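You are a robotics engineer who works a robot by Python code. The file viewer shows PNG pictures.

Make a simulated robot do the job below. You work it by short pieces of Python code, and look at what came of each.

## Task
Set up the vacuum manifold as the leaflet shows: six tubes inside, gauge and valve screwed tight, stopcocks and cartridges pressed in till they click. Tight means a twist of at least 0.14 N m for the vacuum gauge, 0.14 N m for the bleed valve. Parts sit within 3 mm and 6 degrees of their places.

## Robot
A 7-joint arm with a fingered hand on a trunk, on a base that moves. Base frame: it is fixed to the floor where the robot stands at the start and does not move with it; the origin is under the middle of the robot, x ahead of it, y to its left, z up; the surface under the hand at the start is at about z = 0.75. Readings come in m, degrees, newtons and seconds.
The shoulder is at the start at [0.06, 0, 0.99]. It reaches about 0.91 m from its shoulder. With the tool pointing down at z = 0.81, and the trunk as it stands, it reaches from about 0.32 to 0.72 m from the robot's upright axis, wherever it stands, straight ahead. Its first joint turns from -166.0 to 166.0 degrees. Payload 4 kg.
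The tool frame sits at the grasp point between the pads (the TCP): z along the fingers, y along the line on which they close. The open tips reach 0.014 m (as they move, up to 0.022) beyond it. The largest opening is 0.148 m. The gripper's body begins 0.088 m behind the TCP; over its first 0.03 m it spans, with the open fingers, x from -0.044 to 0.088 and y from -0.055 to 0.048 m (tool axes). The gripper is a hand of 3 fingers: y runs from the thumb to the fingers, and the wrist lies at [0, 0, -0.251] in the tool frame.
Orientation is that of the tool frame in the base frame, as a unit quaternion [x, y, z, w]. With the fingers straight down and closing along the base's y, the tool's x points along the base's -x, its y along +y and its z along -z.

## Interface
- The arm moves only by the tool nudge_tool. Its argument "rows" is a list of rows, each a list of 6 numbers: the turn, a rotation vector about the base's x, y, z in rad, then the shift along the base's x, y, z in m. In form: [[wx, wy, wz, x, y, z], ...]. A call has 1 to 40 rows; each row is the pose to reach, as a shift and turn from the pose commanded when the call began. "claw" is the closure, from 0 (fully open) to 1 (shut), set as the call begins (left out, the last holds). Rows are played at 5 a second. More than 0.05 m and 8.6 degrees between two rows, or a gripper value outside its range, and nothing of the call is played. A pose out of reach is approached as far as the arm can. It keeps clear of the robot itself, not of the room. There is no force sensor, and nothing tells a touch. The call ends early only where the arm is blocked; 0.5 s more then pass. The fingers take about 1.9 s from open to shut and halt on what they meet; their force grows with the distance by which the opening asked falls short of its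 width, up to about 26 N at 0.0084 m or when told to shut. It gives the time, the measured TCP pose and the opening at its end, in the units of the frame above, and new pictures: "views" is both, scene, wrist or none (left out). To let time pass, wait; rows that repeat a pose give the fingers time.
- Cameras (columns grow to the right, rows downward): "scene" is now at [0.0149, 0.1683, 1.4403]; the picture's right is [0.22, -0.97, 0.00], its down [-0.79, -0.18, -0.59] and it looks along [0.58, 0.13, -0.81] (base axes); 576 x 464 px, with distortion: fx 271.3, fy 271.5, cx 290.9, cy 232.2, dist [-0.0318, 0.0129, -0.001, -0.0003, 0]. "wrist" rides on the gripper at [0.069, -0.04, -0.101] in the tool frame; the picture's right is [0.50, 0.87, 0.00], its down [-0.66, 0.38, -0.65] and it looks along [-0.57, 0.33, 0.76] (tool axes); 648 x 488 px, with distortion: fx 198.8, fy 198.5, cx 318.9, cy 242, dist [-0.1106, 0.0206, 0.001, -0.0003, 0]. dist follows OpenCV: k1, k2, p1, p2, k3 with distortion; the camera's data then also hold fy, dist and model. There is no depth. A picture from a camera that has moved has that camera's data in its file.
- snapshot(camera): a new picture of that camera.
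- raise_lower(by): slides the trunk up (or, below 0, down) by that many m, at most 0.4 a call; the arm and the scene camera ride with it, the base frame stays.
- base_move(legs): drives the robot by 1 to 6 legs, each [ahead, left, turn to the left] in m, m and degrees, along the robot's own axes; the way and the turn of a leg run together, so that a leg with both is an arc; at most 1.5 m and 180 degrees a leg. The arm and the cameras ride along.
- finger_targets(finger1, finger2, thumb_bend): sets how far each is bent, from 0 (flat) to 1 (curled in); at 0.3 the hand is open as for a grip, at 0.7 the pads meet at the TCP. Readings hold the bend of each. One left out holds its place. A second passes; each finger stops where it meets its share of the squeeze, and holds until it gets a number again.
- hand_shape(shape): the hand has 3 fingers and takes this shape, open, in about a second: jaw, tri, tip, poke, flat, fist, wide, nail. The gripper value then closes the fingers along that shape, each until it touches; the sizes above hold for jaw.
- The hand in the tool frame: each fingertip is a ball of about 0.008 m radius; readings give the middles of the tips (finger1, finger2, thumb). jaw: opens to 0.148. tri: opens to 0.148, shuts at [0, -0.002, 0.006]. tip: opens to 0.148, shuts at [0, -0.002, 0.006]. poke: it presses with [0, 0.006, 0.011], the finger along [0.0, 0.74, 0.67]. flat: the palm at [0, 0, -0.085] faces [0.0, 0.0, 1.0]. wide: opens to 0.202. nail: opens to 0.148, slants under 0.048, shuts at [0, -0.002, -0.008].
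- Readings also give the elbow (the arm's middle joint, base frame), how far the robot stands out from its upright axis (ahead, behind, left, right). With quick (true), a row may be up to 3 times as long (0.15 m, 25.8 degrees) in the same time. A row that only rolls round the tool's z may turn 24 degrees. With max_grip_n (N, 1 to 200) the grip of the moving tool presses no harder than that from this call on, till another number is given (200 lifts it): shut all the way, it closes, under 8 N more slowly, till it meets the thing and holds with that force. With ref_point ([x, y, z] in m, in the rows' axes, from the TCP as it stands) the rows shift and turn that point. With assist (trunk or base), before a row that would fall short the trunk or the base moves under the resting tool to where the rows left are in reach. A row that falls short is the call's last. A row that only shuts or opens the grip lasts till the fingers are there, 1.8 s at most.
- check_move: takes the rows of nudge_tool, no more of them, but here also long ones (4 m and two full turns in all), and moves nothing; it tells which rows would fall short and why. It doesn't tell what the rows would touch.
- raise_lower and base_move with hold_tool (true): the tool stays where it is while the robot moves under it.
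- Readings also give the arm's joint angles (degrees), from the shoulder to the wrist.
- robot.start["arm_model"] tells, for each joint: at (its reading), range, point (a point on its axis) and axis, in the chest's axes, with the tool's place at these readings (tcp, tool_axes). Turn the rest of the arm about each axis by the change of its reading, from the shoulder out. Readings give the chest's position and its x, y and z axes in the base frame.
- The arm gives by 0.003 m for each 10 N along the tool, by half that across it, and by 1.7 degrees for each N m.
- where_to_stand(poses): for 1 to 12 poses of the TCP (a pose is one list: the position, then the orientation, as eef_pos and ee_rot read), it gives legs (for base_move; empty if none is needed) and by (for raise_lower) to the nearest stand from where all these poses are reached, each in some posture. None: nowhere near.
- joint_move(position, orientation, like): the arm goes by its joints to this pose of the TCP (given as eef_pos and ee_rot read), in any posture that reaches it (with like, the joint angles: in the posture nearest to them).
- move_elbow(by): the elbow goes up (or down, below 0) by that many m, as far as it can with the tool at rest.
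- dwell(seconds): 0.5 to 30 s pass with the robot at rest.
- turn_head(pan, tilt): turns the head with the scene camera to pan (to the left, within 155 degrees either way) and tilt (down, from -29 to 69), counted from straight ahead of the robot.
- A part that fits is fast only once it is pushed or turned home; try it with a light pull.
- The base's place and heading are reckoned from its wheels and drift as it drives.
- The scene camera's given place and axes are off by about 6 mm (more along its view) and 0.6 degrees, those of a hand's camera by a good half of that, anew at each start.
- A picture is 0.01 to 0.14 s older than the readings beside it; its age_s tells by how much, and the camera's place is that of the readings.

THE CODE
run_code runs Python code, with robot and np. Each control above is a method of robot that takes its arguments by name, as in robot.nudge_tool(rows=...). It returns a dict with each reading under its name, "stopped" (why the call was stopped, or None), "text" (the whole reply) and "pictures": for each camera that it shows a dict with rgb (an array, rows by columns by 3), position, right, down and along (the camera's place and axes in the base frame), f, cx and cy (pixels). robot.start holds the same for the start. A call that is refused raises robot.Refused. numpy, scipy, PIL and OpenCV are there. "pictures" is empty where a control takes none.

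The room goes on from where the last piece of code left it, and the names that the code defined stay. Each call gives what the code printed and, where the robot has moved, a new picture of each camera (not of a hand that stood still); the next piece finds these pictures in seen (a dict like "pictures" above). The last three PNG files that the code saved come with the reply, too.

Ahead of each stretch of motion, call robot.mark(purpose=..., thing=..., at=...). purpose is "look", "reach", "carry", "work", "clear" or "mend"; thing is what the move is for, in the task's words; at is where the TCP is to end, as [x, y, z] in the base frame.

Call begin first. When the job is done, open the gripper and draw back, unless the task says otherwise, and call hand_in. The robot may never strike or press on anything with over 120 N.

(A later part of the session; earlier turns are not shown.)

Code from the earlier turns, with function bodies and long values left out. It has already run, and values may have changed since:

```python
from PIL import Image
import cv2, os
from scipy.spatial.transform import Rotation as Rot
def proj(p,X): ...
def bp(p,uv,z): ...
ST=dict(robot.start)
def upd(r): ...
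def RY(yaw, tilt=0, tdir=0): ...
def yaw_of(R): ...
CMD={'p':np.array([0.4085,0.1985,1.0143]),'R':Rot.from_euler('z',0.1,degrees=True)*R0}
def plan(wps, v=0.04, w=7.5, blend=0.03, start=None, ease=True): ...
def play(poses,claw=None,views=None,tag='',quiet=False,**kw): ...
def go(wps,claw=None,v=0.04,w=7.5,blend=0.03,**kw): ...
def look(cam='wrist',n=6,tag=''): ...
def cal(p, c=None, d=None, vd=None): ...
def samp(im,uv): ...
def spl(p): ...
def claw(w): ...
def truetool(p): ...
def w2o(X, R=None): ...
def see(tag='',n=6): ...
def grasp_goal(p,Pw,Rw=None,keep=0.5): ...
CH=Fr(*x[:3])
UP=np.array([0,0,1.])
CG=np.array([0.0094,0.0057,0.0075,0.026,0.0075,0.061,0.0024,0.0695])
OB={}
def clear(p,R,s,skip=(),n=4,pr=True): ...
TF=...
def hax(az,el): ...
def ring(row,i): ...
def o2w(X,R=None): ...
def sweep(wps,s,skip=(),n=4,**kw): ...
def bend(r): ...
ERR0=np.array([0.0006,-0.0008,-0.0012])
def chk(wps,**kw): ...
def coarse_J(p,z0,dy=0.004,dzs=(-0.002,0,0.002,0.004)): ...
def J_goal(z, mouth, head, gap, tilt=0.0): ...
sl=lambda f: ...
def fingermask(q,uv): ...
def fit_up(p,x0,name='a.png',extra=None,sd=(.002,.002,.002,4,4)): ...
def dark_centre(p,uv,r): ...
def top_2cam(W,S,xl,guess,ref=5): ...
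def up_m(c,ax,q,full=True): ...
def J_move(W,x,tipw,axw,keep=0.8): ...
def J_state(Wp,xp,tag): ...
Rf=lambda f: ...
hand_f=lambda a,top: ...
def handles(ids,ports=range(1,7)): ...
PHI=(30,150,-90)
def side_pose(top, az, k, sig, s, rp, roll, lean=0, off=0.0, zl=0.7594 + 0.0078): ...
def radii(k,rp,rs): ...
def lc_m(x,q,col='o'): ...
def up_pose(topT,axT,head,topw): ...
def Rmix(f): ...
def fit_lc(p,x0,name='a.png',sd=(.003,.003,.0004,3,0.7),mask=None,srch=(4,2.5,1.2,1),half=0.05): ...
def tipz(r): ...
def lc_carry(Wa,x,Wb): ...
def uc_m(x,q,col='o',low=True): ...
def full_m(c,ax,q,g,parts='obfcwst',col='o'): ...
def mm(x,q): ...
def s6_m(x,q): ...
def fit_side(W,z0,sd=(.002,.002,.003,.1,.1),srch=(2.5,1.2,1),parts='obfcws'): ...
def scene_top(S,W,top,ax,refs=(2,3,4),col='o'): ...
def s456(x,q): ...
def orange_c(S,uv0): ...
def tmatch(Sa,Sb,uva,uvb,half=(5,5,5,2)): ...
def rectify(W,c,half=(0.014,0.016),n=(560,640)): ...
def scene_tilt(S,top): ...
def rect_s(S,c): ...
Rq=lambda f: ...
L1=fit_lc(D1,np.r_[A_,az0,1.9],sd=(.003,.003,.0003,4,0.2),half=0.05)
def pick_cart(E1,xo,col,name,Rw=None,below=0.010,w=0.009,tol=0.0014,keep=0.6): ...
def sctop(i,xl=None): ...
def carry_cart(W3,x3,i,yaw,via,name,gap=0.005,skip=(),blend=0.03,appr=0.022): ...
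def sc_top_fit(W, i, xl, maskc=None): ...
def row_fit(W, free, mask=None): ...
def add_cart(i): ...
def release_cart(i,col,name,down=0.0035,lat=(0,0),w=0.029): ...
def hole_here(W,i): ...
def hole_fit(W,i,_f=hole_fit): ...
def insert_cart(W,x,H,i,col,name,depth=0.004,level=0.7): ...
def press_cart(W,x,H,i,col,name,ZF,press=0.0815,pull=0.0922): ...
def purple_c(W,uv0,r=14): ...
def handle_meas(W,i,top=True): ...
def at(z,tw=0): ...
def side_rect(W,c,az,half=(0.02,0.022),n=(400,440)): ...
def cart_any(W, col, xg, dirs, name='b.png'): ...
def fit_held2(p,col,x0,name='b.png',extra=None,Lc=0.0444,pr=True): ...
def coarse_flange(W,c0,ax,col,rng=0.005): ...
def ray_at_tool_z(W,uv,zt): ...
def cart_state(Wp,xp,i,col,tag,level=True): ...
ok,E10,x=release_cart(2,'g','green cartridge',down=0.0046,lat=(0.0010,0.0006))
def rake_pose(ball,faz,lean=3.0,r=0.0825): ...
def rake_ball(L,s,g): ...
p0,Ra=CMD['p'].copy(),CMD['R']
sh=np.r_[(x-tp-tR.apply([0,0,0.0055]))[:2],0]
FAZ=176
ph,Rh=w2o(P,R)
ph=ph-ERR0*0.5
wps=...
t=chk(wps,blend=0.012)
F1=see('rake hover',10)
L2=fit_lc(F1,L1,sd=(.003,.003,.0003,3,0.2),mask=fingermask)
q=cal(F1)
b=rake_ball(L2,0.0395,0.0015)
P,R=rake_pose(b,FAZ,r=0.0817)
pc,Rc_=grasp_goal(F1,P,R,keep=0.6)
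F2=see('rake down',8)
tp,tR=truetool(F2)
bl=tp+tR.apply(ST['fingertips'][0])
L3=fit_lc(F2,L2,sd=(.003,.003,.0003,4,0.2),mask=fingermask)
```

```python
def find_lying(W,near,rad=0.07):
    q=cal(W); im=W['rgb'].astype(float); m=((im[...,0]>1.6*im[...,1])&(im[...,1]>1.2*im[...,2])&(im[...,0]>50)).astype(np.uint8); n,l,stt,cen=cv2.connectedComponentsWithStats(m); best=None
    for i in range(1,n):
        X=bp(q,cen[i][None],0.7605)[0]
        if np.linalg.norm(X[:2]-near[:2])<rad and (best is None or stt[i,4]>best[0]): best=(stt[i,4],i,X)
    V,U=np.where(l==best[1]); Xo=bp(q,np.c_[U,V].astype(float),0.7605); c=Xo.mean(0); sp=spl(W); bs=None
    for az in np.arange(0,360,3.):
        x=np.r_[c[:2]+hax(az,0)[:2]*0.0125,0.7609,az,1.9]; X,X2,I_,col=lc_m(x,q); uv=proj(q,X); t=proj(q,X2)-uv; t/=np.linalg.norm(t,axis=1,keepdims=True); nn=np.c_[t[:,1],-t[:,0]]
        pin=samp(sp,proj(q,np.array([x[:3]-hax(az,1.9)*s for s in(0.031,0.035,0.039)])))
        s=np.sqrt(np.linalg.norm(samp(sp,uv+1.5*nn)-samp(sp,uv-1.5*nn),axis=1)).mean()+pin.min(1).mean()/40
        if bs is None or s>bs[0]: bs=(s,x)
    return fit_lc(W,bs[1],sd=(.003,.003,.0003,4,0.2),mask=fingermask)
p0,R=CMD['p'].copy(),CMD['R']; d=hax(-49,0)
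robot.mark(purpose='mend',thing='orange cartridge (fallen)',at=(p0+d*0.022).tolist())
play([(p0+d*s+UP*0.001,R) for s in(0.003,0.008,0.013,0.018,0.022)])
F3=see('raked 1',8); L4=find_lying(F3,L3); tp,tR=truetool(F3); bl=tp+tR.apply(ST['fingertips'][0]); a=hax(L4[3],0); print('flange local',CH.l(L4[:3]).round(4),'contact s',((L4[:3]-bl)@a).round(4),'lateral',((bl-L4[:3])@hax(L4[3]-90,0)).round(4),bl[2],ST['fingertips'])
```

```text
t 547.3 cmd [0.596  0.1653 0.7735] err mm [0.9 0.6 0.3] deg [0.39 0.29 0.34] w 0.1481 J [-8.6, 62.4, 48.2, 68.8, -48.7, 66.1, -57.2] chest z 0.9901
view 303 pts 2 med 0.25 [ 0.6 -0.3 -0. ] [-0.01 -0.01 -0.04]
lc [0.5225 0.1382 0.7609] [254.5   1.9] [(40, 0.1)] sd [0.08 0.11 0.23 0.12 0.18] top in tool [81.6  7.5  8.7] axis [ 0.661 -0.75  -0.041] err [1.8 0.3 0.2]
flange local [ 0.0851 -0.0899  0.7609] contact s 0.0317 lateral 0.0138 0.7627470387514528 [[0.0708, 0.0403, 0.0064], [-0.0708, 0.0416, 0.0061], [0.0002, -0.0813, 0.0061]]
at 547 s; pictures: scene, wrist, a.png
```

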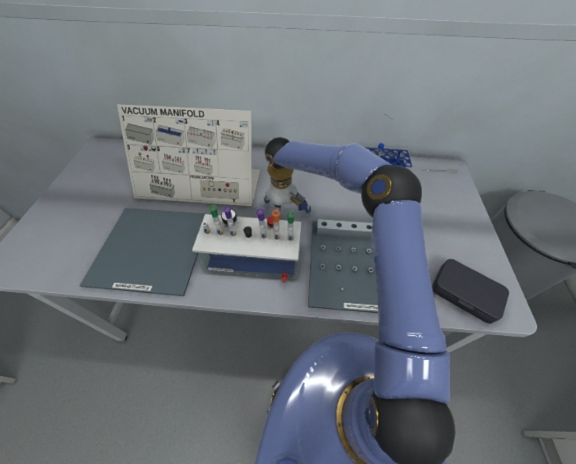

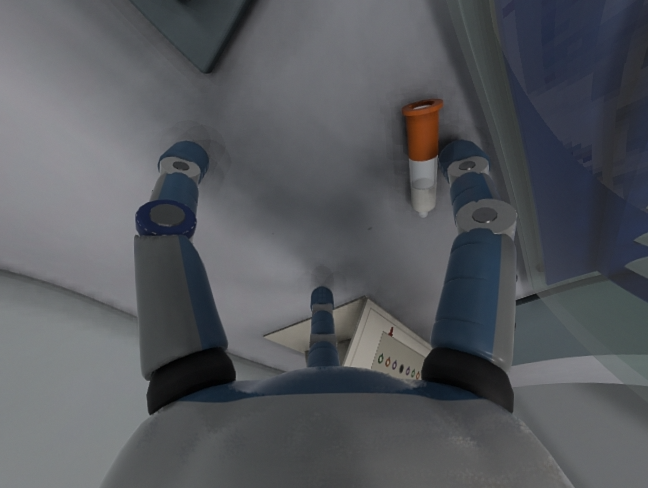

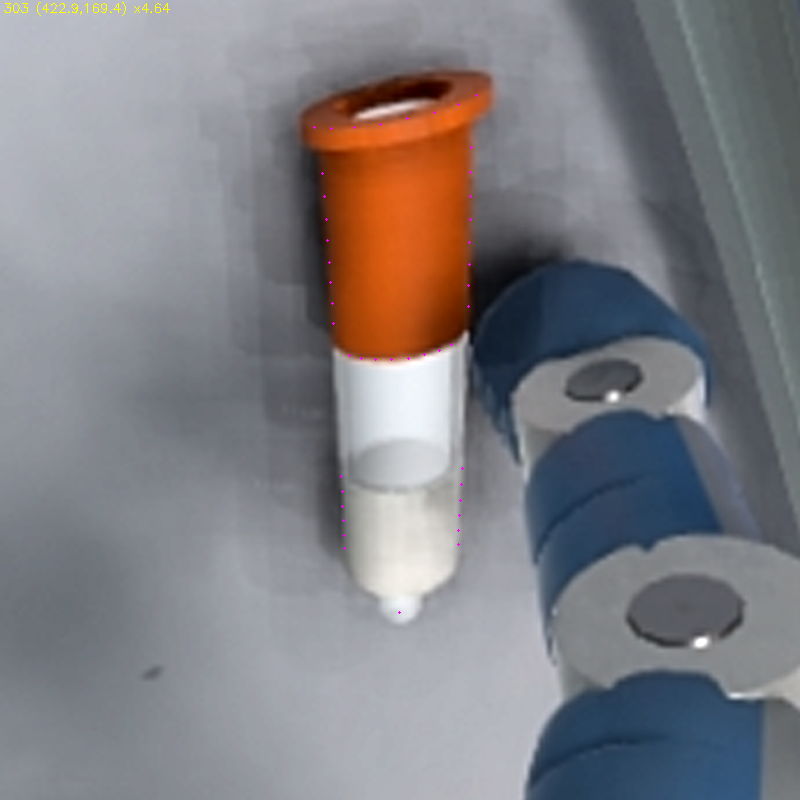

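```python
W=see('now'); S=look('scene')
from PIL import Image
Image.fromarray(W['rgb']).resize((1296,976),Image.LANCZOS).save('w.png')
Image.fromarray(S['rgb']).resize((1152,928),Image.LANCZOS).save('s.png')
print(ST.keys())
```

```text
view 304 pts 2 med 0.24 [ 0.6 -0.3 -0.1] [-0.01 -0.01 -0.04]
dict_keys(['stopped', 'text', 't', 'eef_pos', 'ee_rot', 'width', 'shape', 'bend', 'fingertips', 'joint angles', 'elbow', 'trunk travel left (down, up)', 'robot x, y, heading', 'stands out', 'chest position', 'chest axes', 'head pan, tilt', 'pictures', 'arm_model', "joints allow a turn about the tool's z of"])
at 547 s; pictures: w.png, s.png
```

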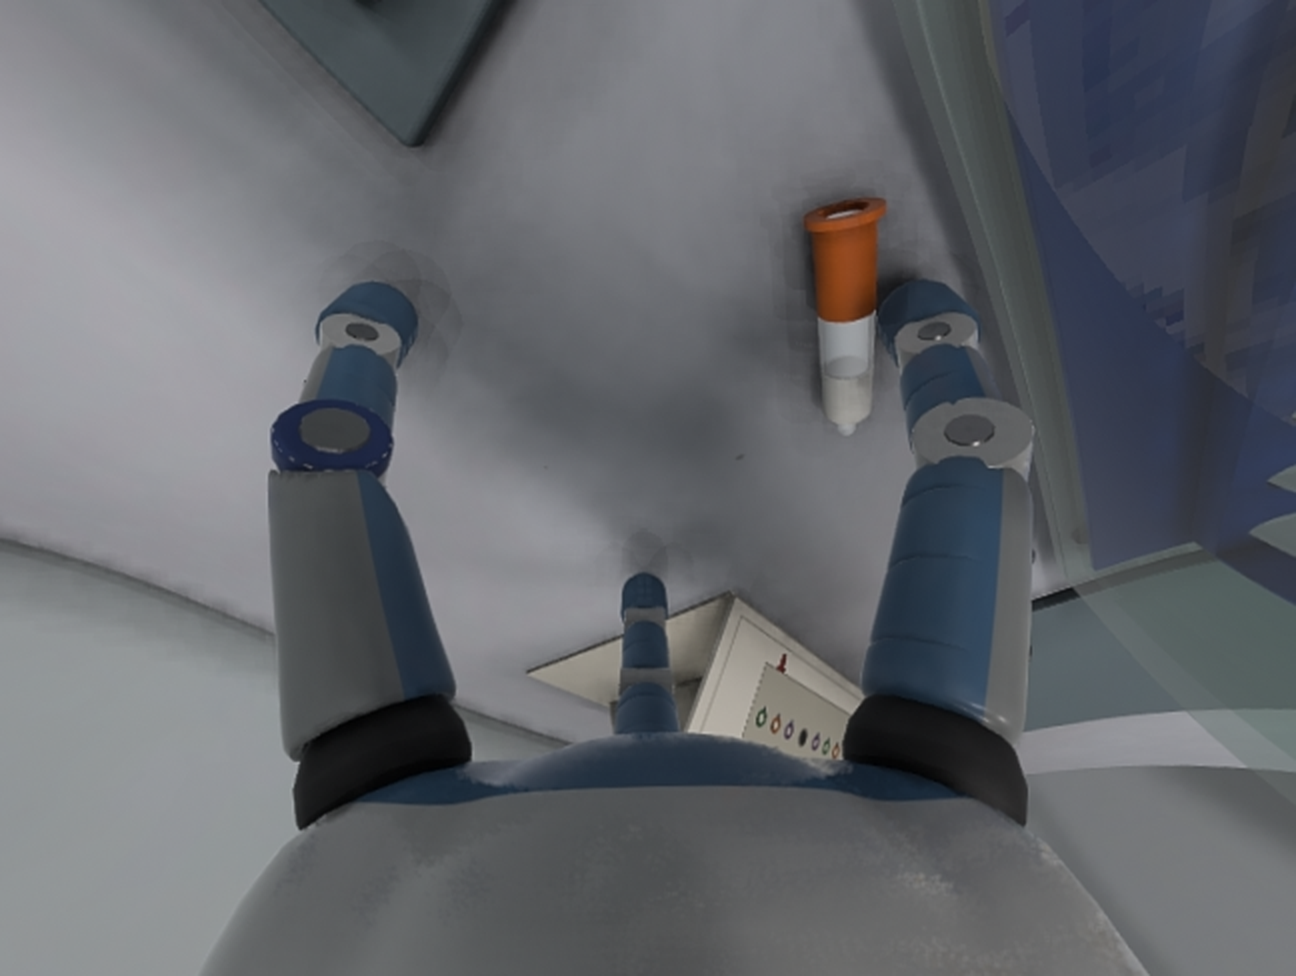

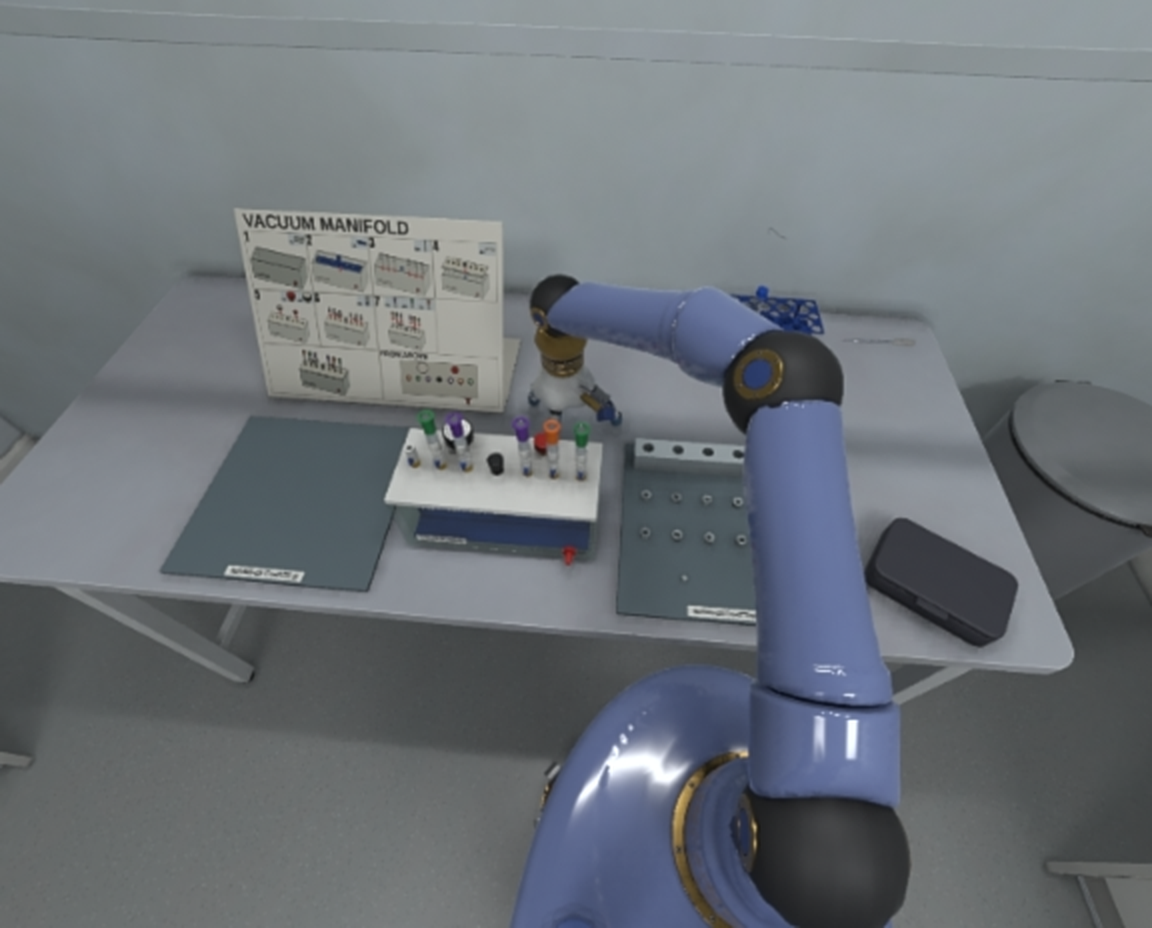

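```python
print(list(OB.keys()))
print(CG)
OB.pop('orange2',None)
# predicted rolling (cone) : apex 0.275 from the flange
def rolled(L,d):
    ap=L[:3]-hax(L[3],0)*0.275; th=np.degrees(d/0.243); return np.r_[ap+hax(L[3]+th,0)*0.275,L[3]+th,L[4]]
for d in (0.035,0.04,0.045,0.05):
    L=rolled(L4,d); P,R=side_pose(L[:3],L[3],2,-1,0.018,0.0085,0,0,0.002,0.7514+0.0078)
    print(d,L.round(4),P.round(4),round(yaw_of(R),1),CH.l(P).round(4)); clear(P,R,radii(2,0.009,0.0315))
```

```text
['table', 'tray', 'block', 'chamber', 'ringA1', 'ringA2', 'ringA3', 'ringA4', 'ringA5', 'ringA6', 'ringB1', 'ringB2', 'ringB3', 'ringB4', 'ringB5', 'ringB6', 'gauge', 'lid', 'lmat', 'leaflet', 'knob', 'port1', 'port2', 'port3', 'port4', 'port5', 'port6', 'valve', 't1', 'peg', 't3', 't2', 't4', 't5', 't6', 'orange2', 'c5', 'f5', 'c6', 'f6', 'c4', 'f4', 'c3', 'f3', 'c2', 'f2']
[0.00950376 0.00572957 0.00742967 0.02585608 0.00766958 0.05935285 0.0024     0.0695    ]
0.035 [5.613000e-01 1.304000e-01 7.609000e-01 2.627289e+02 1.870800e+00] [0.5509 0.1498 0.765 ] 82.7 [ 0.115  -0.0825  0.765 ]
[(-0.3, 'table', 'f1tip'), (3.2, 'chamber', 'palm'), (4.6, 'lid', 'palm'), (17.1, 'valve', 'palm')]
0.04 [5.669000e-01 1.297000e-01 7.609000e-01 2.639078e+02 1.870800e+00] [0.5561 0.1489 0.765 ] 83.9 [ 0.12   -0.0841  0.765 ]
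[(-0.3, 'table', 'f1tip'), (8.1, 'chamber', 'palm'), (9.6, 'lid', 'palm'), (22.1, 'valve', 'palm')]
0.045 [5.725000e-01 1.292000e-01 7.609000e-01 2.650867e+02 1.870800e+00] [0.5614 0.1482 0.765 ] 85.1 [ 0.1251 -0.0857  0.765 ]
[(-0.3, 'table', 'f1tip'), (13.0, 'chamber', 'palm'), (14.6, 'lid', 'palm'), (27.3, 'valve', 'palm')]
0.05 [5.782000e-01 1.287000e-01 7.609000e-01 2.662657e+02 1.870800e+00] [0.5666 0.1475 0.765 ] 86.3 [ 0.1302 -0.0871  0.765 ]
[(-0.3, 'table', 'f1tip'), (18.0, 'chamber', 'palm'), (19.7, 'lid', 'palm'), (32.5, 'valve', 'palm')]
at 547 s; pictures: none, as the robot has not moved
```

```python
pw,Rw=o2w(CMD['p'],CMD['R'])
p1=pw+hax(-14,0)*0.02-UP*0.001; p2=p1+hax(-9,0)*0.025
wps=[w2o(p1,Rw),w2o(p2,Rw)]
sweep(wps,0.082,blend=0.01); print(chk(wps,v=0.005,blend=0.01))
robot.mark(purpose='mend',thing='orange cartridge',at=wps[-1][0].round(3).tolist())
ps=plan(wps,v=0.005,blend=0.01)
# gentle end so that it does not roll on
e=ps[-1][0]; d=e-ps[-2][0]
ps=ps[:-1]+[(e-d*0.4,ps[-1][1]),(e-d*0.12,ps[-1][1]),ps[-1]]
r=play(ps)
F4=see('rake2'); L5=find_lying(F4,rolled(L4,0.045)); print(CH.l(L5[:3]))
```

```text
[(2.4, 'table', 'f1tip', 0.5), (19.5, 'chamber', 'f1tip', 0.0), (26.8, 'lid', 'cam', 0.0), (36.9, 'tray', 'thtip', 0.0)]
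every row is in reach
fingertips at the last pose, as now bent (base frame): [[0.559, 0.161, 0.761], [0.687, 0.223, 0.767], [0.676, 0.081, 0.768]]
t 550.2 cmd [0.6401 0.1563 0.7725] err mm [ 0.3 -1.2  0.1] deg [0.39 0.29 0.34] w 0.1481 J [-10.6, 67.7, 47.3, 55.2, -48.2, 70.9, -65.2] chest z 0.9901
view 306 no points
lc [0.5779 0.1318 0.761 ] [272.    1.9] [(36, 0.22)] sd [0.08 0.18 0.27 0.12 0.2 ] top in tool [69.2  4.4  7.2] axis [ 0.405 -0.914 -0.025] err [ 0.7 -0.  -0.8]
[ 0.13905485 -0.10431256  0.76104673]
at 551 s; pictures: scene, wrist, a.png
```

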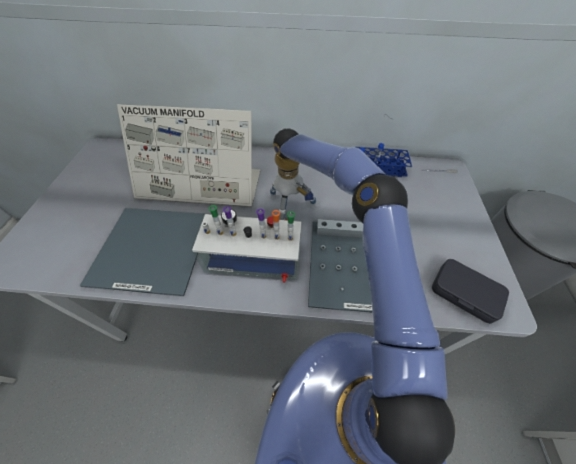

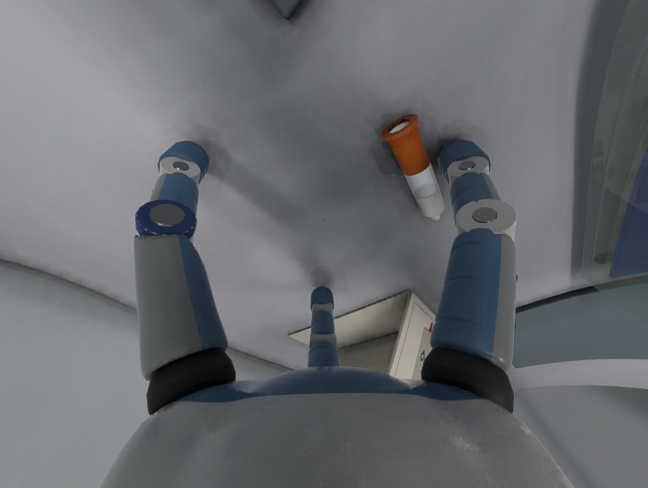

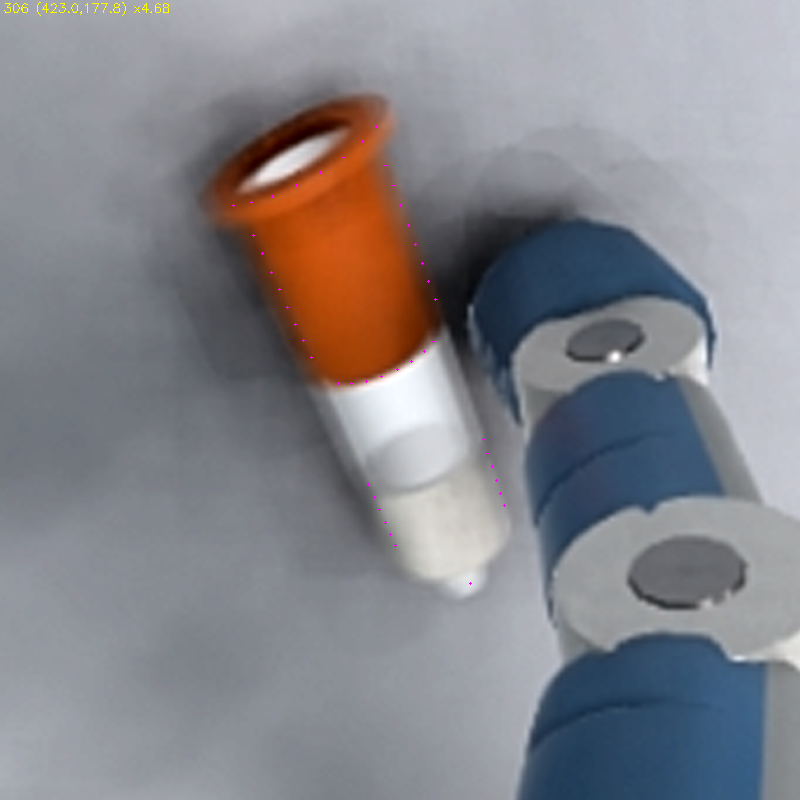

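```python
F5=see('rake2b'); L6=find_lying(F5,L5); print(CH.l(L6[:3]))
F5b=see('rake2c'); L6b=fit_lc(F5b,L6,name='b.png',sd=(.003,.003,.0003,4,0.2),mask=fingermask)
```

```text
view 307 no points
lc [0.5788 0.1317 0.7607] [271.9   1.9] [(40, 0.11)] sd [0.07 0.14 0.24 0.1  0.18] top in tool [68.5  4.   7.6] axis [ 0.407 -0.913 -0.026] err [ 0.7 -0.  -0.8]
[ 0.13988121 -0.10450677  0.76070772]
view 308 no points
lc [0.5788 0.1318 0.7606] [271.9   1.9] [(38, 0.12)] sd [0.07 0.16 0.25 0.11 0.19] top in tool [68.5  4.   7.8] axis [ 0.406 -0.913 -0.026] err [ 0.7 -0.  -0.8]
at 551 s; pictures: a.png, b.png
```

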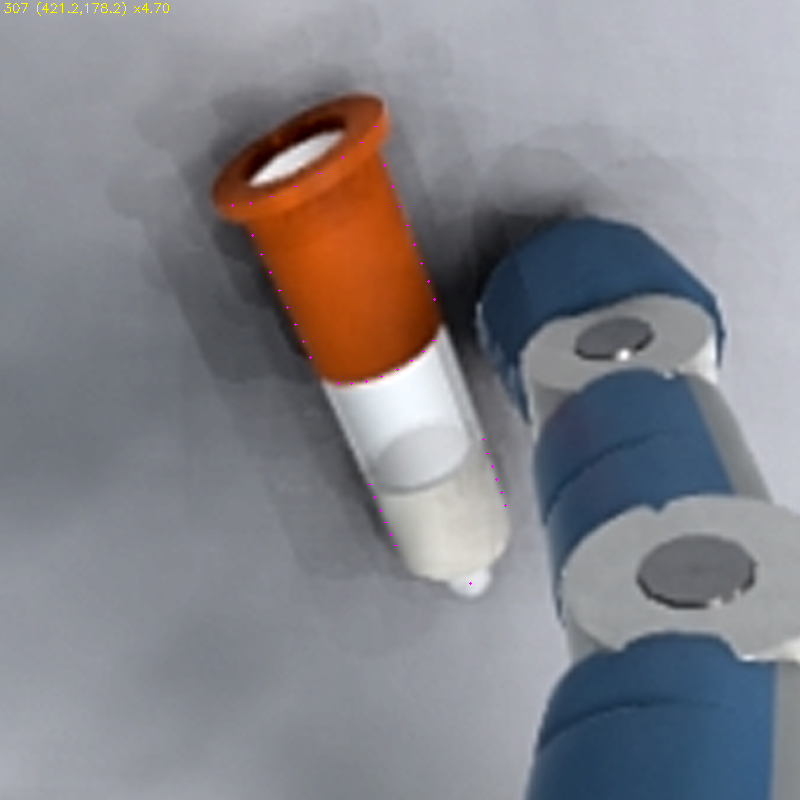

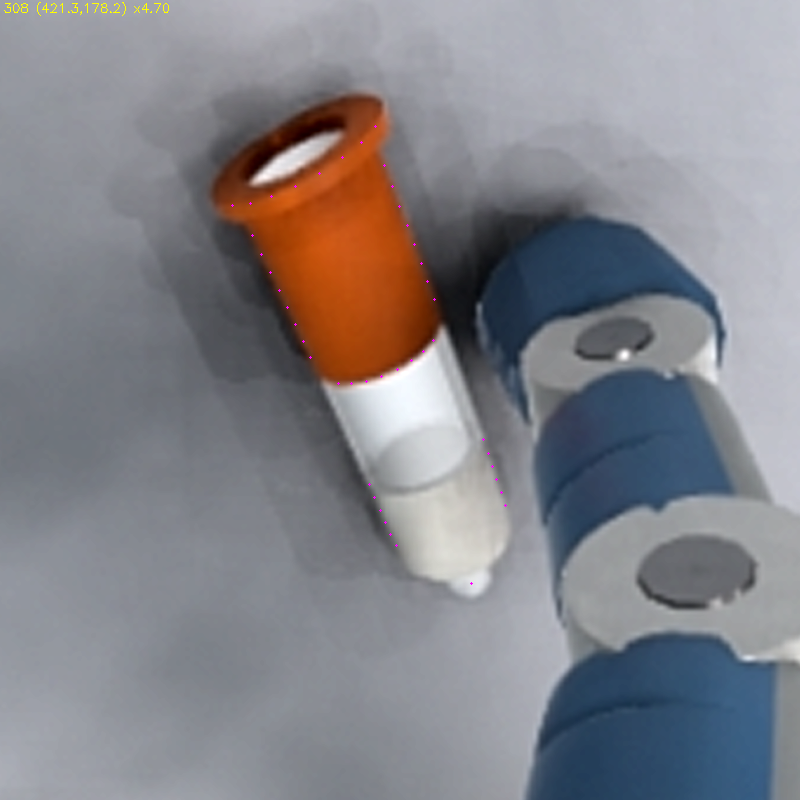

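```python
print([c.cell_contents if not hasattr(c.cell_contents,'l') else 'F' for c in OB['block'].__closure__])
print([c.cell_contents if not hasattr(c.cell_contents,'l') else 'F' for c in OB['tray'].__closure__])
def bhole(i): return TF.w([0.1355,-0.046*(i-1),0.7943])
for i in range(1,7): print(i,bhole(i).round(4), ring('A',i).round(4), ring('B',i).round(4))
topT=np.array([0.018,-0.011,0.005]); axT=np.array([1,0,-0.033]); axT/=np.linalg.norm(axT)
PJ,RJ=side_pose(L6[:3],L6[3],2,-1,0.018,0.009,0,0,0.002,0.7514+0.0078)
print(PJ,yaw_of(RJ)); clear(PJ,RJ,radii(2,0.009,0.0315))
for i in (1,2,3,6):
  for head in (-40,-20,0,8.5,25,45):
    P,R=up_pose(topT,axT,head,bhole(i)+UP*(0.0594-0.004))
    w=P+R.apply([0,0,-0.251])
    print(i,head,P.round(3),'wrist',w.round(3),'d',np.linalg.norm(w-[0.092,-0.151,0.99]).round(3),clear(P,R,radii(2,0.009,0.0265),pr=False)[:3])
```

```text
['F', [0.1355, -0.115, 0.76], [0.0165, 0.134, 0.0343]]
['F', array([ 0.026, -0.115,  0.75 ]), array([0.144 , 0.149 , 0.0094])]
1 [0.572  0.029  0.7943] [0.4379 0.0092 0.769 ] [0.5022 0.0187 0.769 ]
2 [ 0.5787 -0.0165  0.7943] [ 0.4446 -0.0363  0.769 ] [ 0.5089 -0.0268  0.769 ]
3 [ 0.5854 -0.062   0.7943] [ 0.4513 -0.0818  0.769 ] [ 0.5156 -0.0723  0.769 ]
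4 [ 0.5921 -0.1076  0.7943] [ 0.458  -0.1273  0.769 ] [ 0.5223 -0.1178  0.769 ]
5 [ 0.5988 -0.1531  0.7943] [ 0.4647 -0.1728  0.769 ] [ 0.529  -0.1633  0.769 ]
6 [ 0.6055 -0.1986  0.7943] [ 0.4714 -0.2183  0.769 ] [ 0.5357 -0.2088  0.769 ]
[0.56568886 0.14930521 0.765     ] 91.87740829605815
[(-0.3, 'table', 'f1tip'), (17.4, 'chamber', 'palm'), (19.1, 'lid', 'palm'), (31.1, 'valve', 'palm')]
1 -40 [0.561 0.024 0.832] wrist [0.368 0.185 0.84 ] d 0.46 [(-50.9, 'chamber', 'wrist'), (-27.1, 'lid', 'wrist'), (-17.5, 'port5', 'wrist')]
1 -20 [0.563 0.021 0.832] wrist [0.327 0.106 0.84 ] d 0.379 [(-53.8, 'chamber', 'wrist'), (-25.1, 'lid', 'wrist'), (-6.5, 'port6', 'palm')]
1 0 [0.566 0.018 0.832] wrist [0.316 0.018 0.84 ] d 0.318 [(4.8, 'chamber', 'wrist'), (5.9, 'block', 'f2tip'), (9.7, 'lid', 'wrist')]
1 8.5 [0.568 0.017 0.832] wrist [ 0.32 -0.02  0.84] d 0.303 [(4.7, 'block', 'f2tip'), (15.2, 'chamber', 'thmid'), (15.5, 'ringA1', 'palm')]
1 25 [0.572 0.017 0.832] wrist [ 0.344 -0.089  0.84 ] d 0.3 [(0.7, 'block', 'f2mid'), (15.6, 'ringA2', 'palm'), (18.8, 'ringB2', 'f2prox')]
1 45 [0.576 0.017 0.832] wrist [ 0.398 -0.16   0.84 ] d 0.341 [(-7.1, 'block', 'f2mid'), (16.6, 'ringB3', 'palm'), (18.2, 'ringA3', 'palm')]
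2 -40 [ 0.567 -0.021  0.832] wrist [0.375 0.14  0.84 ] d 0.433 [(-50.8, 'chamber', 'wrist'), (-27.1, 'lid', 'wrist'), (-16.1, 'port6', 'wrist')]
2 -20 [ 0.57  -0.025  0.832] wrist [0.334 0.061 0.84 ] d 0.355 [(-21.7, 'chamber', 'wrist'), (-13.4, 'lid', 'wrist'), (9.2, 'block', 'f2tip')]
2 0 [ 0.573 -0.028  0.832] wrist [ 0.322 -0.028  0.84 ] d 0.301 [(5.9, 'block', 'f2tip'), (15.1, 'ringA2', 'palm'), (21.5, 'ringB2', 'f2prox')]
2 8.5 [ 0.575 -0.028  0.832] wrist [ 0.327 -0.065  0.84 ] d 0.291 [(4.7, 'block', 'f2tip'), (15.5, 'ringA2', 'palm'), (19.5, 'ringB3', 'f2prox')]
2 25 [ 0.578 -0.029  0.832] wrist [ 0.351 -0.135  0.84 ] d 0.3 [(0.7, 'block', 'f2mid'), (15.6, 'ringA3', 'palm'), (18.8, 'ringB3', 'f2prox')]
2 45 [ 0.582 -0.028  0.832] wrist [ 0.405 -0.206  0.84 ] d 0.351 [(-7.1, 'block', 'f2mid'), (16.6, 'ringB4', 'palm'), (18.2, 'ringA4', 'palm')]
3 -40 [ 0.574 -0.067  0.832] wrist [0.382 0.094 0.84 ] d 0.408 [(-51.2, 'chamber', 'wrist'), (-27.1, 'lid', 'wrist'), (-0.6, 'port6', 'wrist')]
3 -20 [ 0.576 -0.07   0.832] wrist [0.341 0.015 0.84 ] d 0.335 [(9.2, 'block', 'f2tip'), (16.5, 'ringA2', 'palm'), (17.4, 'ringB3', 'f2mid')]
3 0 [ 0.58  -0.073  0.832] wrist [ 0.329 -0.073  0.84 ] d 0.291 [(5.9, 'block', 'f2tip'), (15.1, 'ringA3', 'palm'), (21.5, 'ringB3', 'f2prox')]
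3 8.5 [ 0.581 -0.074  0.832] wrist [ 0.333 -0.111  0.84 ] d 0.287 [(4.7, 'block', 'f2tip'), (15.5, 'ringA3', 'palm'), (19.5, 'ringB4', 'f2prox')]
3 25 [ 0.585 -0.074  0.832] wrist [ 0.358 -0.18   0.84 ] d 0.306 [(0.7, 'block', 'f2mid'), (15.6, 'ringA4', 'palm'), (18.8, 'ringB4', 'f2prox')]
3 45 [ 0.589 -0.074  0.832] wrist [ 0.412 -0.251  0.84 ] d 0.367 [(-7.1, 'block', 'f2mid'), (16.6, 'ringB5', 'palm'), (18.2, 'ringA5', 'palm')]
6 -40 [ 0.594 -0.203  0.832] wrist [ 0.402 -0.042  0.84 ] d 0.361 [(10.8, 'block', 'f2tip'), (16.6, 'ringB4', 'palm'), (19.1, 'ringA3', 'wrist')]
6 -20 [ 0.596 -0.207  0.832] wrist [ 0.361 -0.121  0.84 ] d 0.309 [(9.2, 'block', 'f2tip'), (16.5, 'ringA5', 'palm'), (17.4, 'ringB6', 'f2mid')]
6 0 [ 0.6   -0.21   0.832] wrist [ 0.349 -0.21   0.84 ] d 0.303 [(6.1, 'block', 'f2tip'), (15.1, 'ringA6', 'palm'), (21.5, 'ringB6', 'f2prox')]
6 8.5 [ 0.602 -0.21   0.832] wrist [ 0.353 -0.247  0.84 ] d 0.316 [(5.7, 'block', 'f2tip'), (15.5, 'ringA6', 'palm'), (23.9, 'tray', 'palm')]
6 25 [ 0.605 -0.211  0.832] wrist [ 0.378 -0.317  0.84 ] d 0.363 [(7.4, 'block', 'f2tip'), (24.6, 'tray', 'palm'), (28.3, 'ringA6', 'palm')]
6 45 [ 0.609 -0.21   0.832] wrist [ 0.432 -0.388  0.84 ] d 0.44 [(9.0, 'block', 'f2tip'), (31.4, 'tray', 'f2mid'), (32.3, 'table', 'palm')]
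at 551 s; pictures: none, as the robot has not moved
```

```python
def slerp(Ra,Rb,f): return Rot.from_rotvec((Rb*Ra.inv()).as_rotvec()*f)*Ra
def way_up(PJ,RJ,topT,axT,i,head,hov=0.022):
    P,R=up_pose(topT,axT,head,bhole(i)+UP*(0.0695+0.004))
    a=PJ+UP*0.05
    b=np.r_[(PJ[:2]*0.55+P[:2]*0.45),0.89]; c=np.r_[(PJ[:2]*0.15+P[:2]*0.85),0.895]
    return [w2o(a,RJ),w2o(b,slerp(RJ,R,0.35)),w2o(c,slerp(RJ,R,0.8)),w2o(P+UP*hov,R),w2o(P,R)]
pw,Rw=o2w(CMD['p'],CMD['R'])
pre=[w2o(pw+UP*0.025,Rw),w2o(PJ+UP*0.03,RJ),w2o(PJ,RJ)]
for i,head in ((3,0),(3,-15),(4,-20),(4,0),(5,-30),(5,-15),(6,-40),(6,-25),(6,0)):
    wps=way_up(PJ,RJ,topT,axT,i,head)
    print(i,head); sweep(wps,radii(2,0.009,0.0265),skip=('table',),start=w2o(PJ,RJ),blend=0.03)
    print('  ',chk(pre+wps+[(wps[-1][0]-UP*0.018,wps[-1][1])],blend=0.01)[:330])
```

```text
3 0
[(-7.8, 'f6', 'wrist', 0.57), (-5.9, 'c6', 'wrist', 0.57), (18.8, 'chamber', 'palm', 0.0), (19.1, 'lid', 'palm', 0.0)]
   every row is in reach
fingertips at the last pose, as now bent (base frame): [[0.586, -0.116, 0.902], [0.581, -0.117, 0.76], [0.585, 0.006, 0.83]]
3 -15
[(-23.2, 'f6', 'wrist', 0.65), (-21.5, 'c6', 'wrist', 0.65), (3.7, 'f5', 'wrist', 0.62), (5.6, 'c5', 'wrist', 0.62)]
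   every row is in reach
fingertips at the last pose, as now bent (base frame): [[0.573, -0.115, 0.902], [0.568, -0.115, 0.76], [0.604, 0.004, 0.83]]
4 -20
[(-5.7, 'f6', 'wrist', 0.66), (-4.0, 'c6', 'wrist', 0.66), (18.7, 'chamber', 'palm', 0.0), (19.1, 'lid', 'palm', 0.0)]
   every row is in reach
fingertips at the last pose, as now bent (base frame): [[0.575, -0.16, 0.902], [0.57, -0.159, 0.76], [0.616, -0.044, 0.83]]
4 0
[(13.8, 'f6', 'wrist', 0.54), (15.8, 'c6', 'wrist', 0.54), (18.8, 'chamber', 'palm', 0.0), (19.1, 'lid', 'palm', 0.0)]
   every row is in reach
fingertips at the last pose, as now bent (base frame): [[0.593, -0.162, 0.902], [0.588, -0.163, 0.76], [0.592, -0.039, 0.83]]
5 -30
[(2.5, 'f6', 'wrist', 0.71), (4.4, 'c6', 'wrist', 0.71), (18.8, 'chamber', 'palm', 0.0), (19.1, 'lid', 'palm', 0.0)]
   every row is in reach
fingertips at the last pose, as now bent (base frame): [[0.573, -0.202, 0.902], [0.569, -0.2, 0.76], [0.634, -0.095, 0.83]]
5 -15
[(18.7, 'chamber', 'palm', 0.0), (19.1, 'lid', 'palm', 0.0), (22.6, 'f6', 'wrist', 0.61), (24.4, 'block', 'f2tip', 0.99)]
   every row is in reach
fingertips at the last pose, as now bent (base frame): [[0.586, -0.206, 0.902], [0.581, -0.206, 0.76], [0.617, -0.088, 0.83]]
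6 -40
[(9.1, 'f6', 'wrist', 0.74), (11.0, 'c6', 'wrist', 0.74), (18.8, 'chamber', 'palm', 0.0), (19.1, 'lid', 'palm', 0.0)]
   every row is in reach
fingertips at the last pose, as now bent (base frame): [[0.572, -0.242, 0.902], [0.568, -0.24, 0.76], [0.65, -0.148, 0.83]]
6 -25
[(18.8, 'chamber', 'palm', 0.0), (19.1, 'lid', 'palm', 0.0), (25.2, 'block', 'f2tip', 0.99), (31.0, 'valve', 'palm', 0.05)]
   every row is in reach
fingertips at the last pose, as now bent (base frame): [[0.584, -0.249, 0.902], [0.579, -0.248, 0.76], [0.635, -0.138, 0.83]]
6 0
[(18.7, 'chamber', 'palm', 0.0), (19.1, 'lid', 'palm', 0.0), (22.5, 'block', 'f2mid', 0.99), (31.0, 'valve', 'palm', 0.05)]
   would fall short: row 29, 30 (row 29: the arm would meet the robot's body; short by 0.005 m and 0.0 degrees; another posture of the arm reaches the last pose; with assist the robot looks for a place from which the rows are in reach)
fingertips at the last pose, as now bent (base frame): [[0.606, -0.253, 0.902], [0.601, -0.254, 0
at 551 s; pictures: scene, wrist
```

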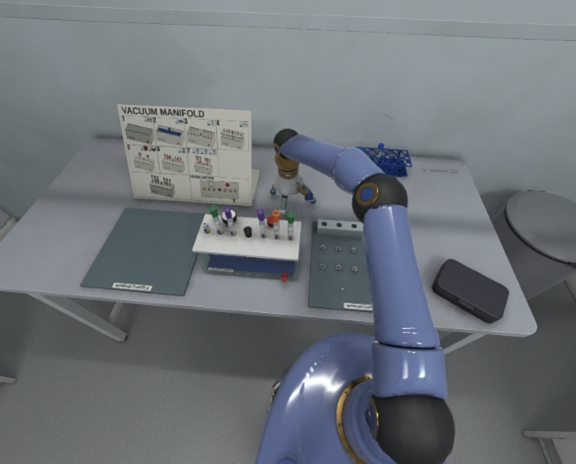

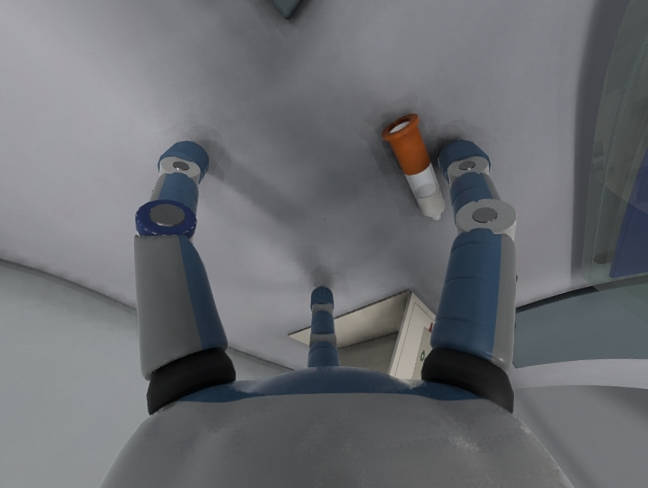

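```python
pw,Rw=o2w(CMD['p'],CMD['R'])
PJ,RJ=side_pose(L6[:3],L6[3],2,-1,0.019,0.009,0,0,0.0025,0.7514+0.0078)
ph,Rh=w2o(PJ+UP*0.022,RJ); ph=ph-ERR0
robot.mark(purpose='reach',thing='orange cartridge',at=ph.round(3).tolist())
go([w2o(pw+UP*0.024-hax(0,0)*0.001,Rw)],v=0.02)
wps=[(ph,Rh)]; sweep(wps,0.033)
go(wps,claw=claw(0.047),v=0.02,w=7.0)
r=robot.finger_targets(finger1=0.695,finger2=0.695,thumb_bend=bend(0.0315)); upd(r); print(r['fingertips'],r['bend'])
G1=see('hover J',8); L7=fit_lc(G1,L6,sd=(.003,.003,.0003,4,0.2),mask=fingermask)
```

```text
t 552.0 cmd [0.6391 0.1563 0.7965] err mm [-0.3 -1.2 -0.5] deg [0.41 0.17 0.37] w 0.1481 J [-9.7, 66.1, 49.8, 55.3, -49.0, 73.5, -64.9] chest z 0.9891
[(22.2, 'chamber', 'f1mid', 0.97), (22.4, 'lid', 'palm', 0.97), (22.9, 'table', 'f1tip', 0.97), (29.7, 'valve', 'palm', 0.97)]
t 554.7 cmd [0.5638 0.1495 0.7882] err mm [ 0.5  0.5 -1.2] deg [0.07 0.57 0.02] w 0.0471 J [-0.2, 63.4, 60.7, 76.8, -54.9, 71.3, -118.1] chest z 0.9889
[[0.0084, 0.0056, 0.0059], [-0.0095, 0.0058, 0.0054], [0.0004, -0.032, 0.0057]] [0.68, 0.68, 0.57]
view 309 pts 2 med 0.44 [ 0.6 -0.6  1. ] [0.01 0.   0.  ]
lc [0.5801 0.1316 0.7607] [271.7   1.9] [(35, 0.12)] sd [0.1  0.19 0.28 0.15 0.2 ] top in tool [ 19.9 -14.5  26.7] axis [ 0.999  0.004 -0.037] err [ 0.7 -0.1 -0.6]
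at 556 s; pictures: scene, wrist, a.png
```

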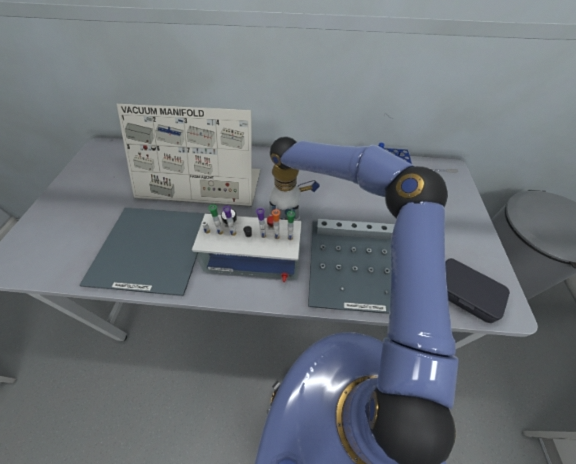

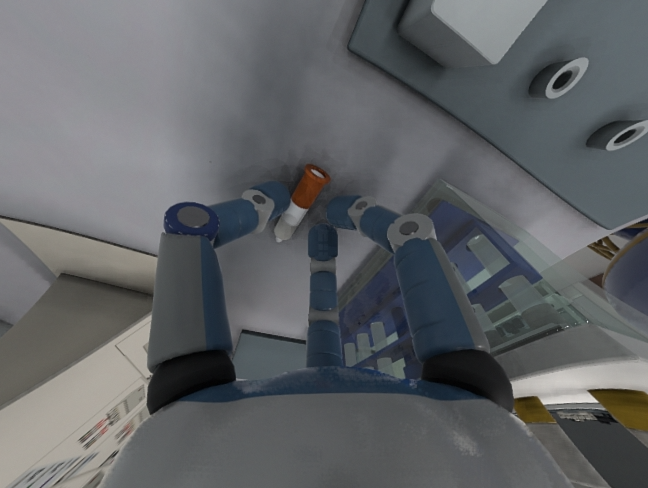

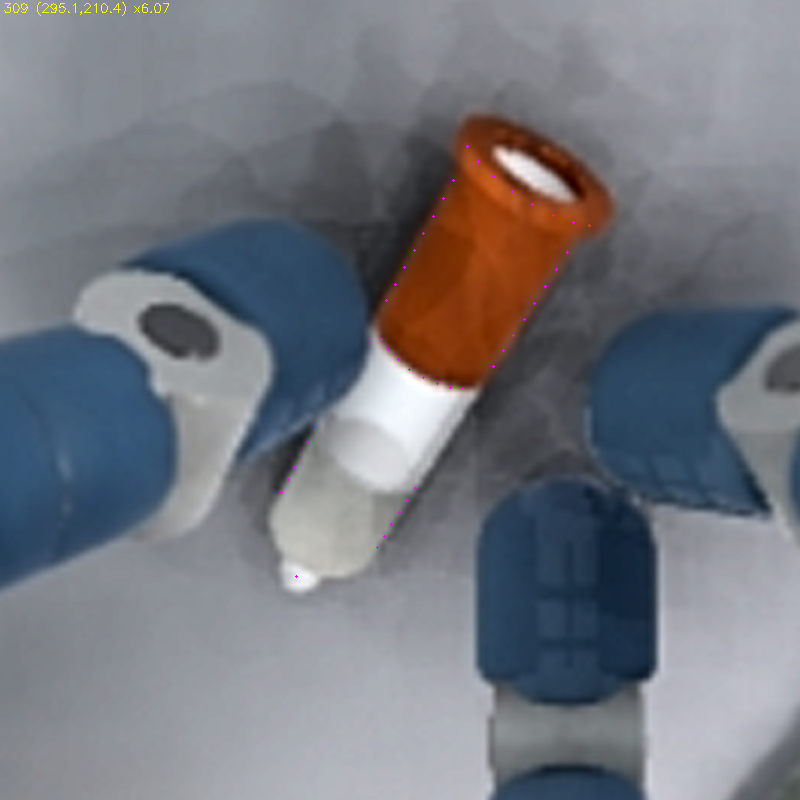

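```python
tp,tR=truetool(G1); cur=tR.inv().apply(L7[:3]-tp); want=np.array([0.019,-0.0128,0.0044])
d=w2o(tp+tR.apply(cur-want))-w2o(tp); d=np.array(d); print(d*1000)
p0=CMD['p'].copy(); pg=p0+d
robot.mark(purpose='reach',thing='orange cartridge',at=pg.round(3).tolist())
play([(p0+np.r_[d[:2]*0.8,d[2]*0.3],CMD['R']),(p0+np.r_[d[:2],d[2]*0.65],CMD['R']),(p0+np.r_[d[:2],d[2]*0.9],CMD['R']),(pg,CMD['R'])],max_grip_n=7)
print(ST['fingertips'])
G2=see('at J',8); L8=fit_lc(G2,L7,sd=(.003,.003,.0003,4,0.2),mask=fingermask)
```

```text
[  1.45489375  -0.76258168 -22.3292173 ]
t 556.8 cmd [0.5653 0.1488 0.7659] err mm [-1.4 -0.5 -0.7] deg [0.08 0.41 0.02] w 0.0228 J [-0.6, 65.2, 59.2, 76.8, -56.0, 69.3, -117.9] chest z 0.9889
[[0.0085, 0.0047, 0.006], [-0.0095, 0.0058, 0.0054], [0.0004, -0.032, 0.0057]]
view 310 pts 1 med 1.51 [-0.7  0.1  0.4] [ 0.04  0.   -0.01]
lc [0.5786 0.1321 0.7606] [271.7   1.9] [(36, 0.21)] sd [0.11 0.22 0.27 0.15 0.2 ] top in tool [ 18.6 -12.1   4.9] axis [ 0.999  0.003 -0.038] err [-0.  -0.1 -0.2]
at 557 s; pictures: scene, wrist, a.png
```

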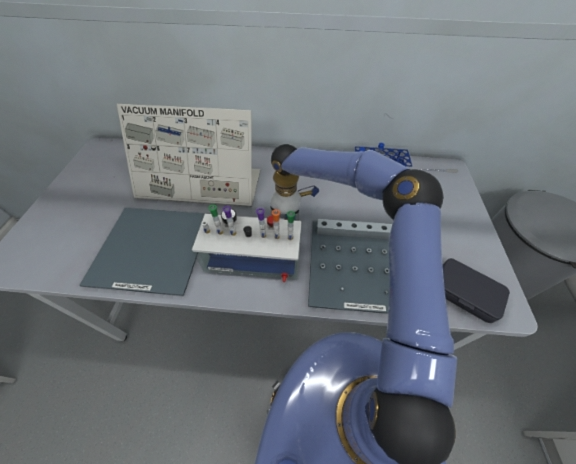

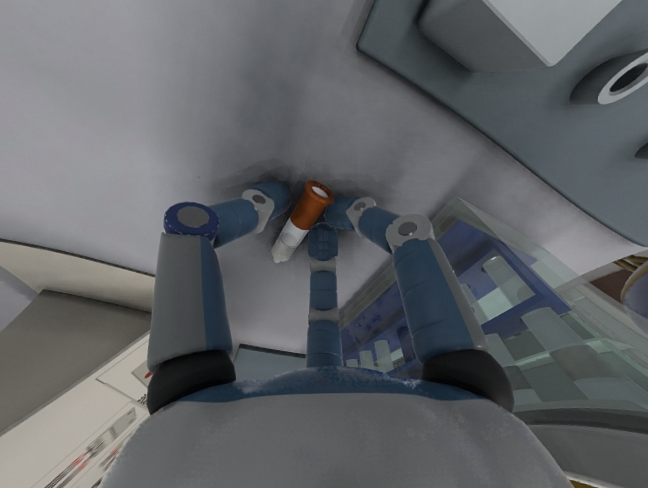

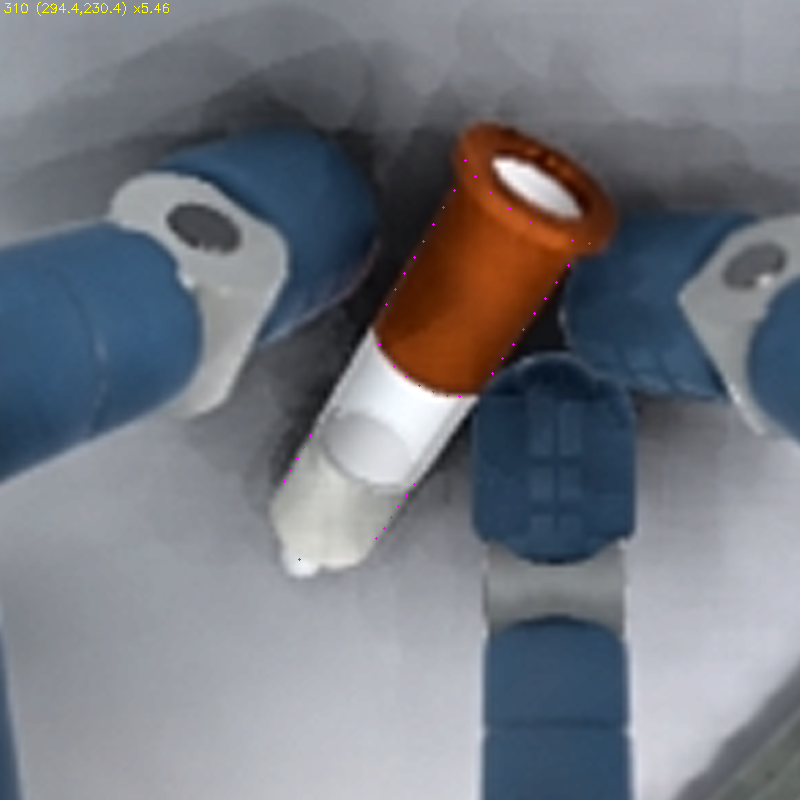

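```python
play([(CMD['p']+np.array([0.0005,0,-0.001]),CMD['R'])],max_grip_n=7); print(ST['fingertips'])
r=robot.finger_targets(finger1=0.705,finger2=0.705,thumb_bend=bend(0.017)); upd(r); print(r['fingertips'],r['bend'],r['width'])
G3=see('J closed',8); L9=fit_lc(G3,L8,sd=(.003,.003,.0005,4,0.5),mask=fingermask)
```

```text
t 557.3 cmd [0.5658 0.1488 0.7649] err mm [-1.9 -0.2  0. ] deg [0.08 0.41 0.02] w 0.0219 J [-0.6, 65.2, 59.2, 76.8, -56.0, 69.2, -117.9] chest z 0.9889
[[0.0088, 0.0042, 0.0042], [-0.0086, 0.0053, 0.0062], [0.0004, -0.032, 0.0057]]
[[0.0068, 0.0037, 0.0073], [-0.0073, 0.0045, 0.0058], [-0.0005, -0.0295, 0.0073]] [0.7, 0.7, 0.59] 0.0196
view 311 pts 1 med 2.06 [-0.2 -0.3 -0.1] [ 0.03  0.   -0.01]
lc [0.5787 0.1321 0.7604] [271.6   1.8] [(35, 0.14)] sd [0.13 0.29 0.4  0.18 0.46] top in tool [ 18.9 -11.3   5.6] axis [ 0.999  0.004 -0.035] err [0.3 0.3 1.2]
at 558 s; pictures: scene, wrist, a.png
```

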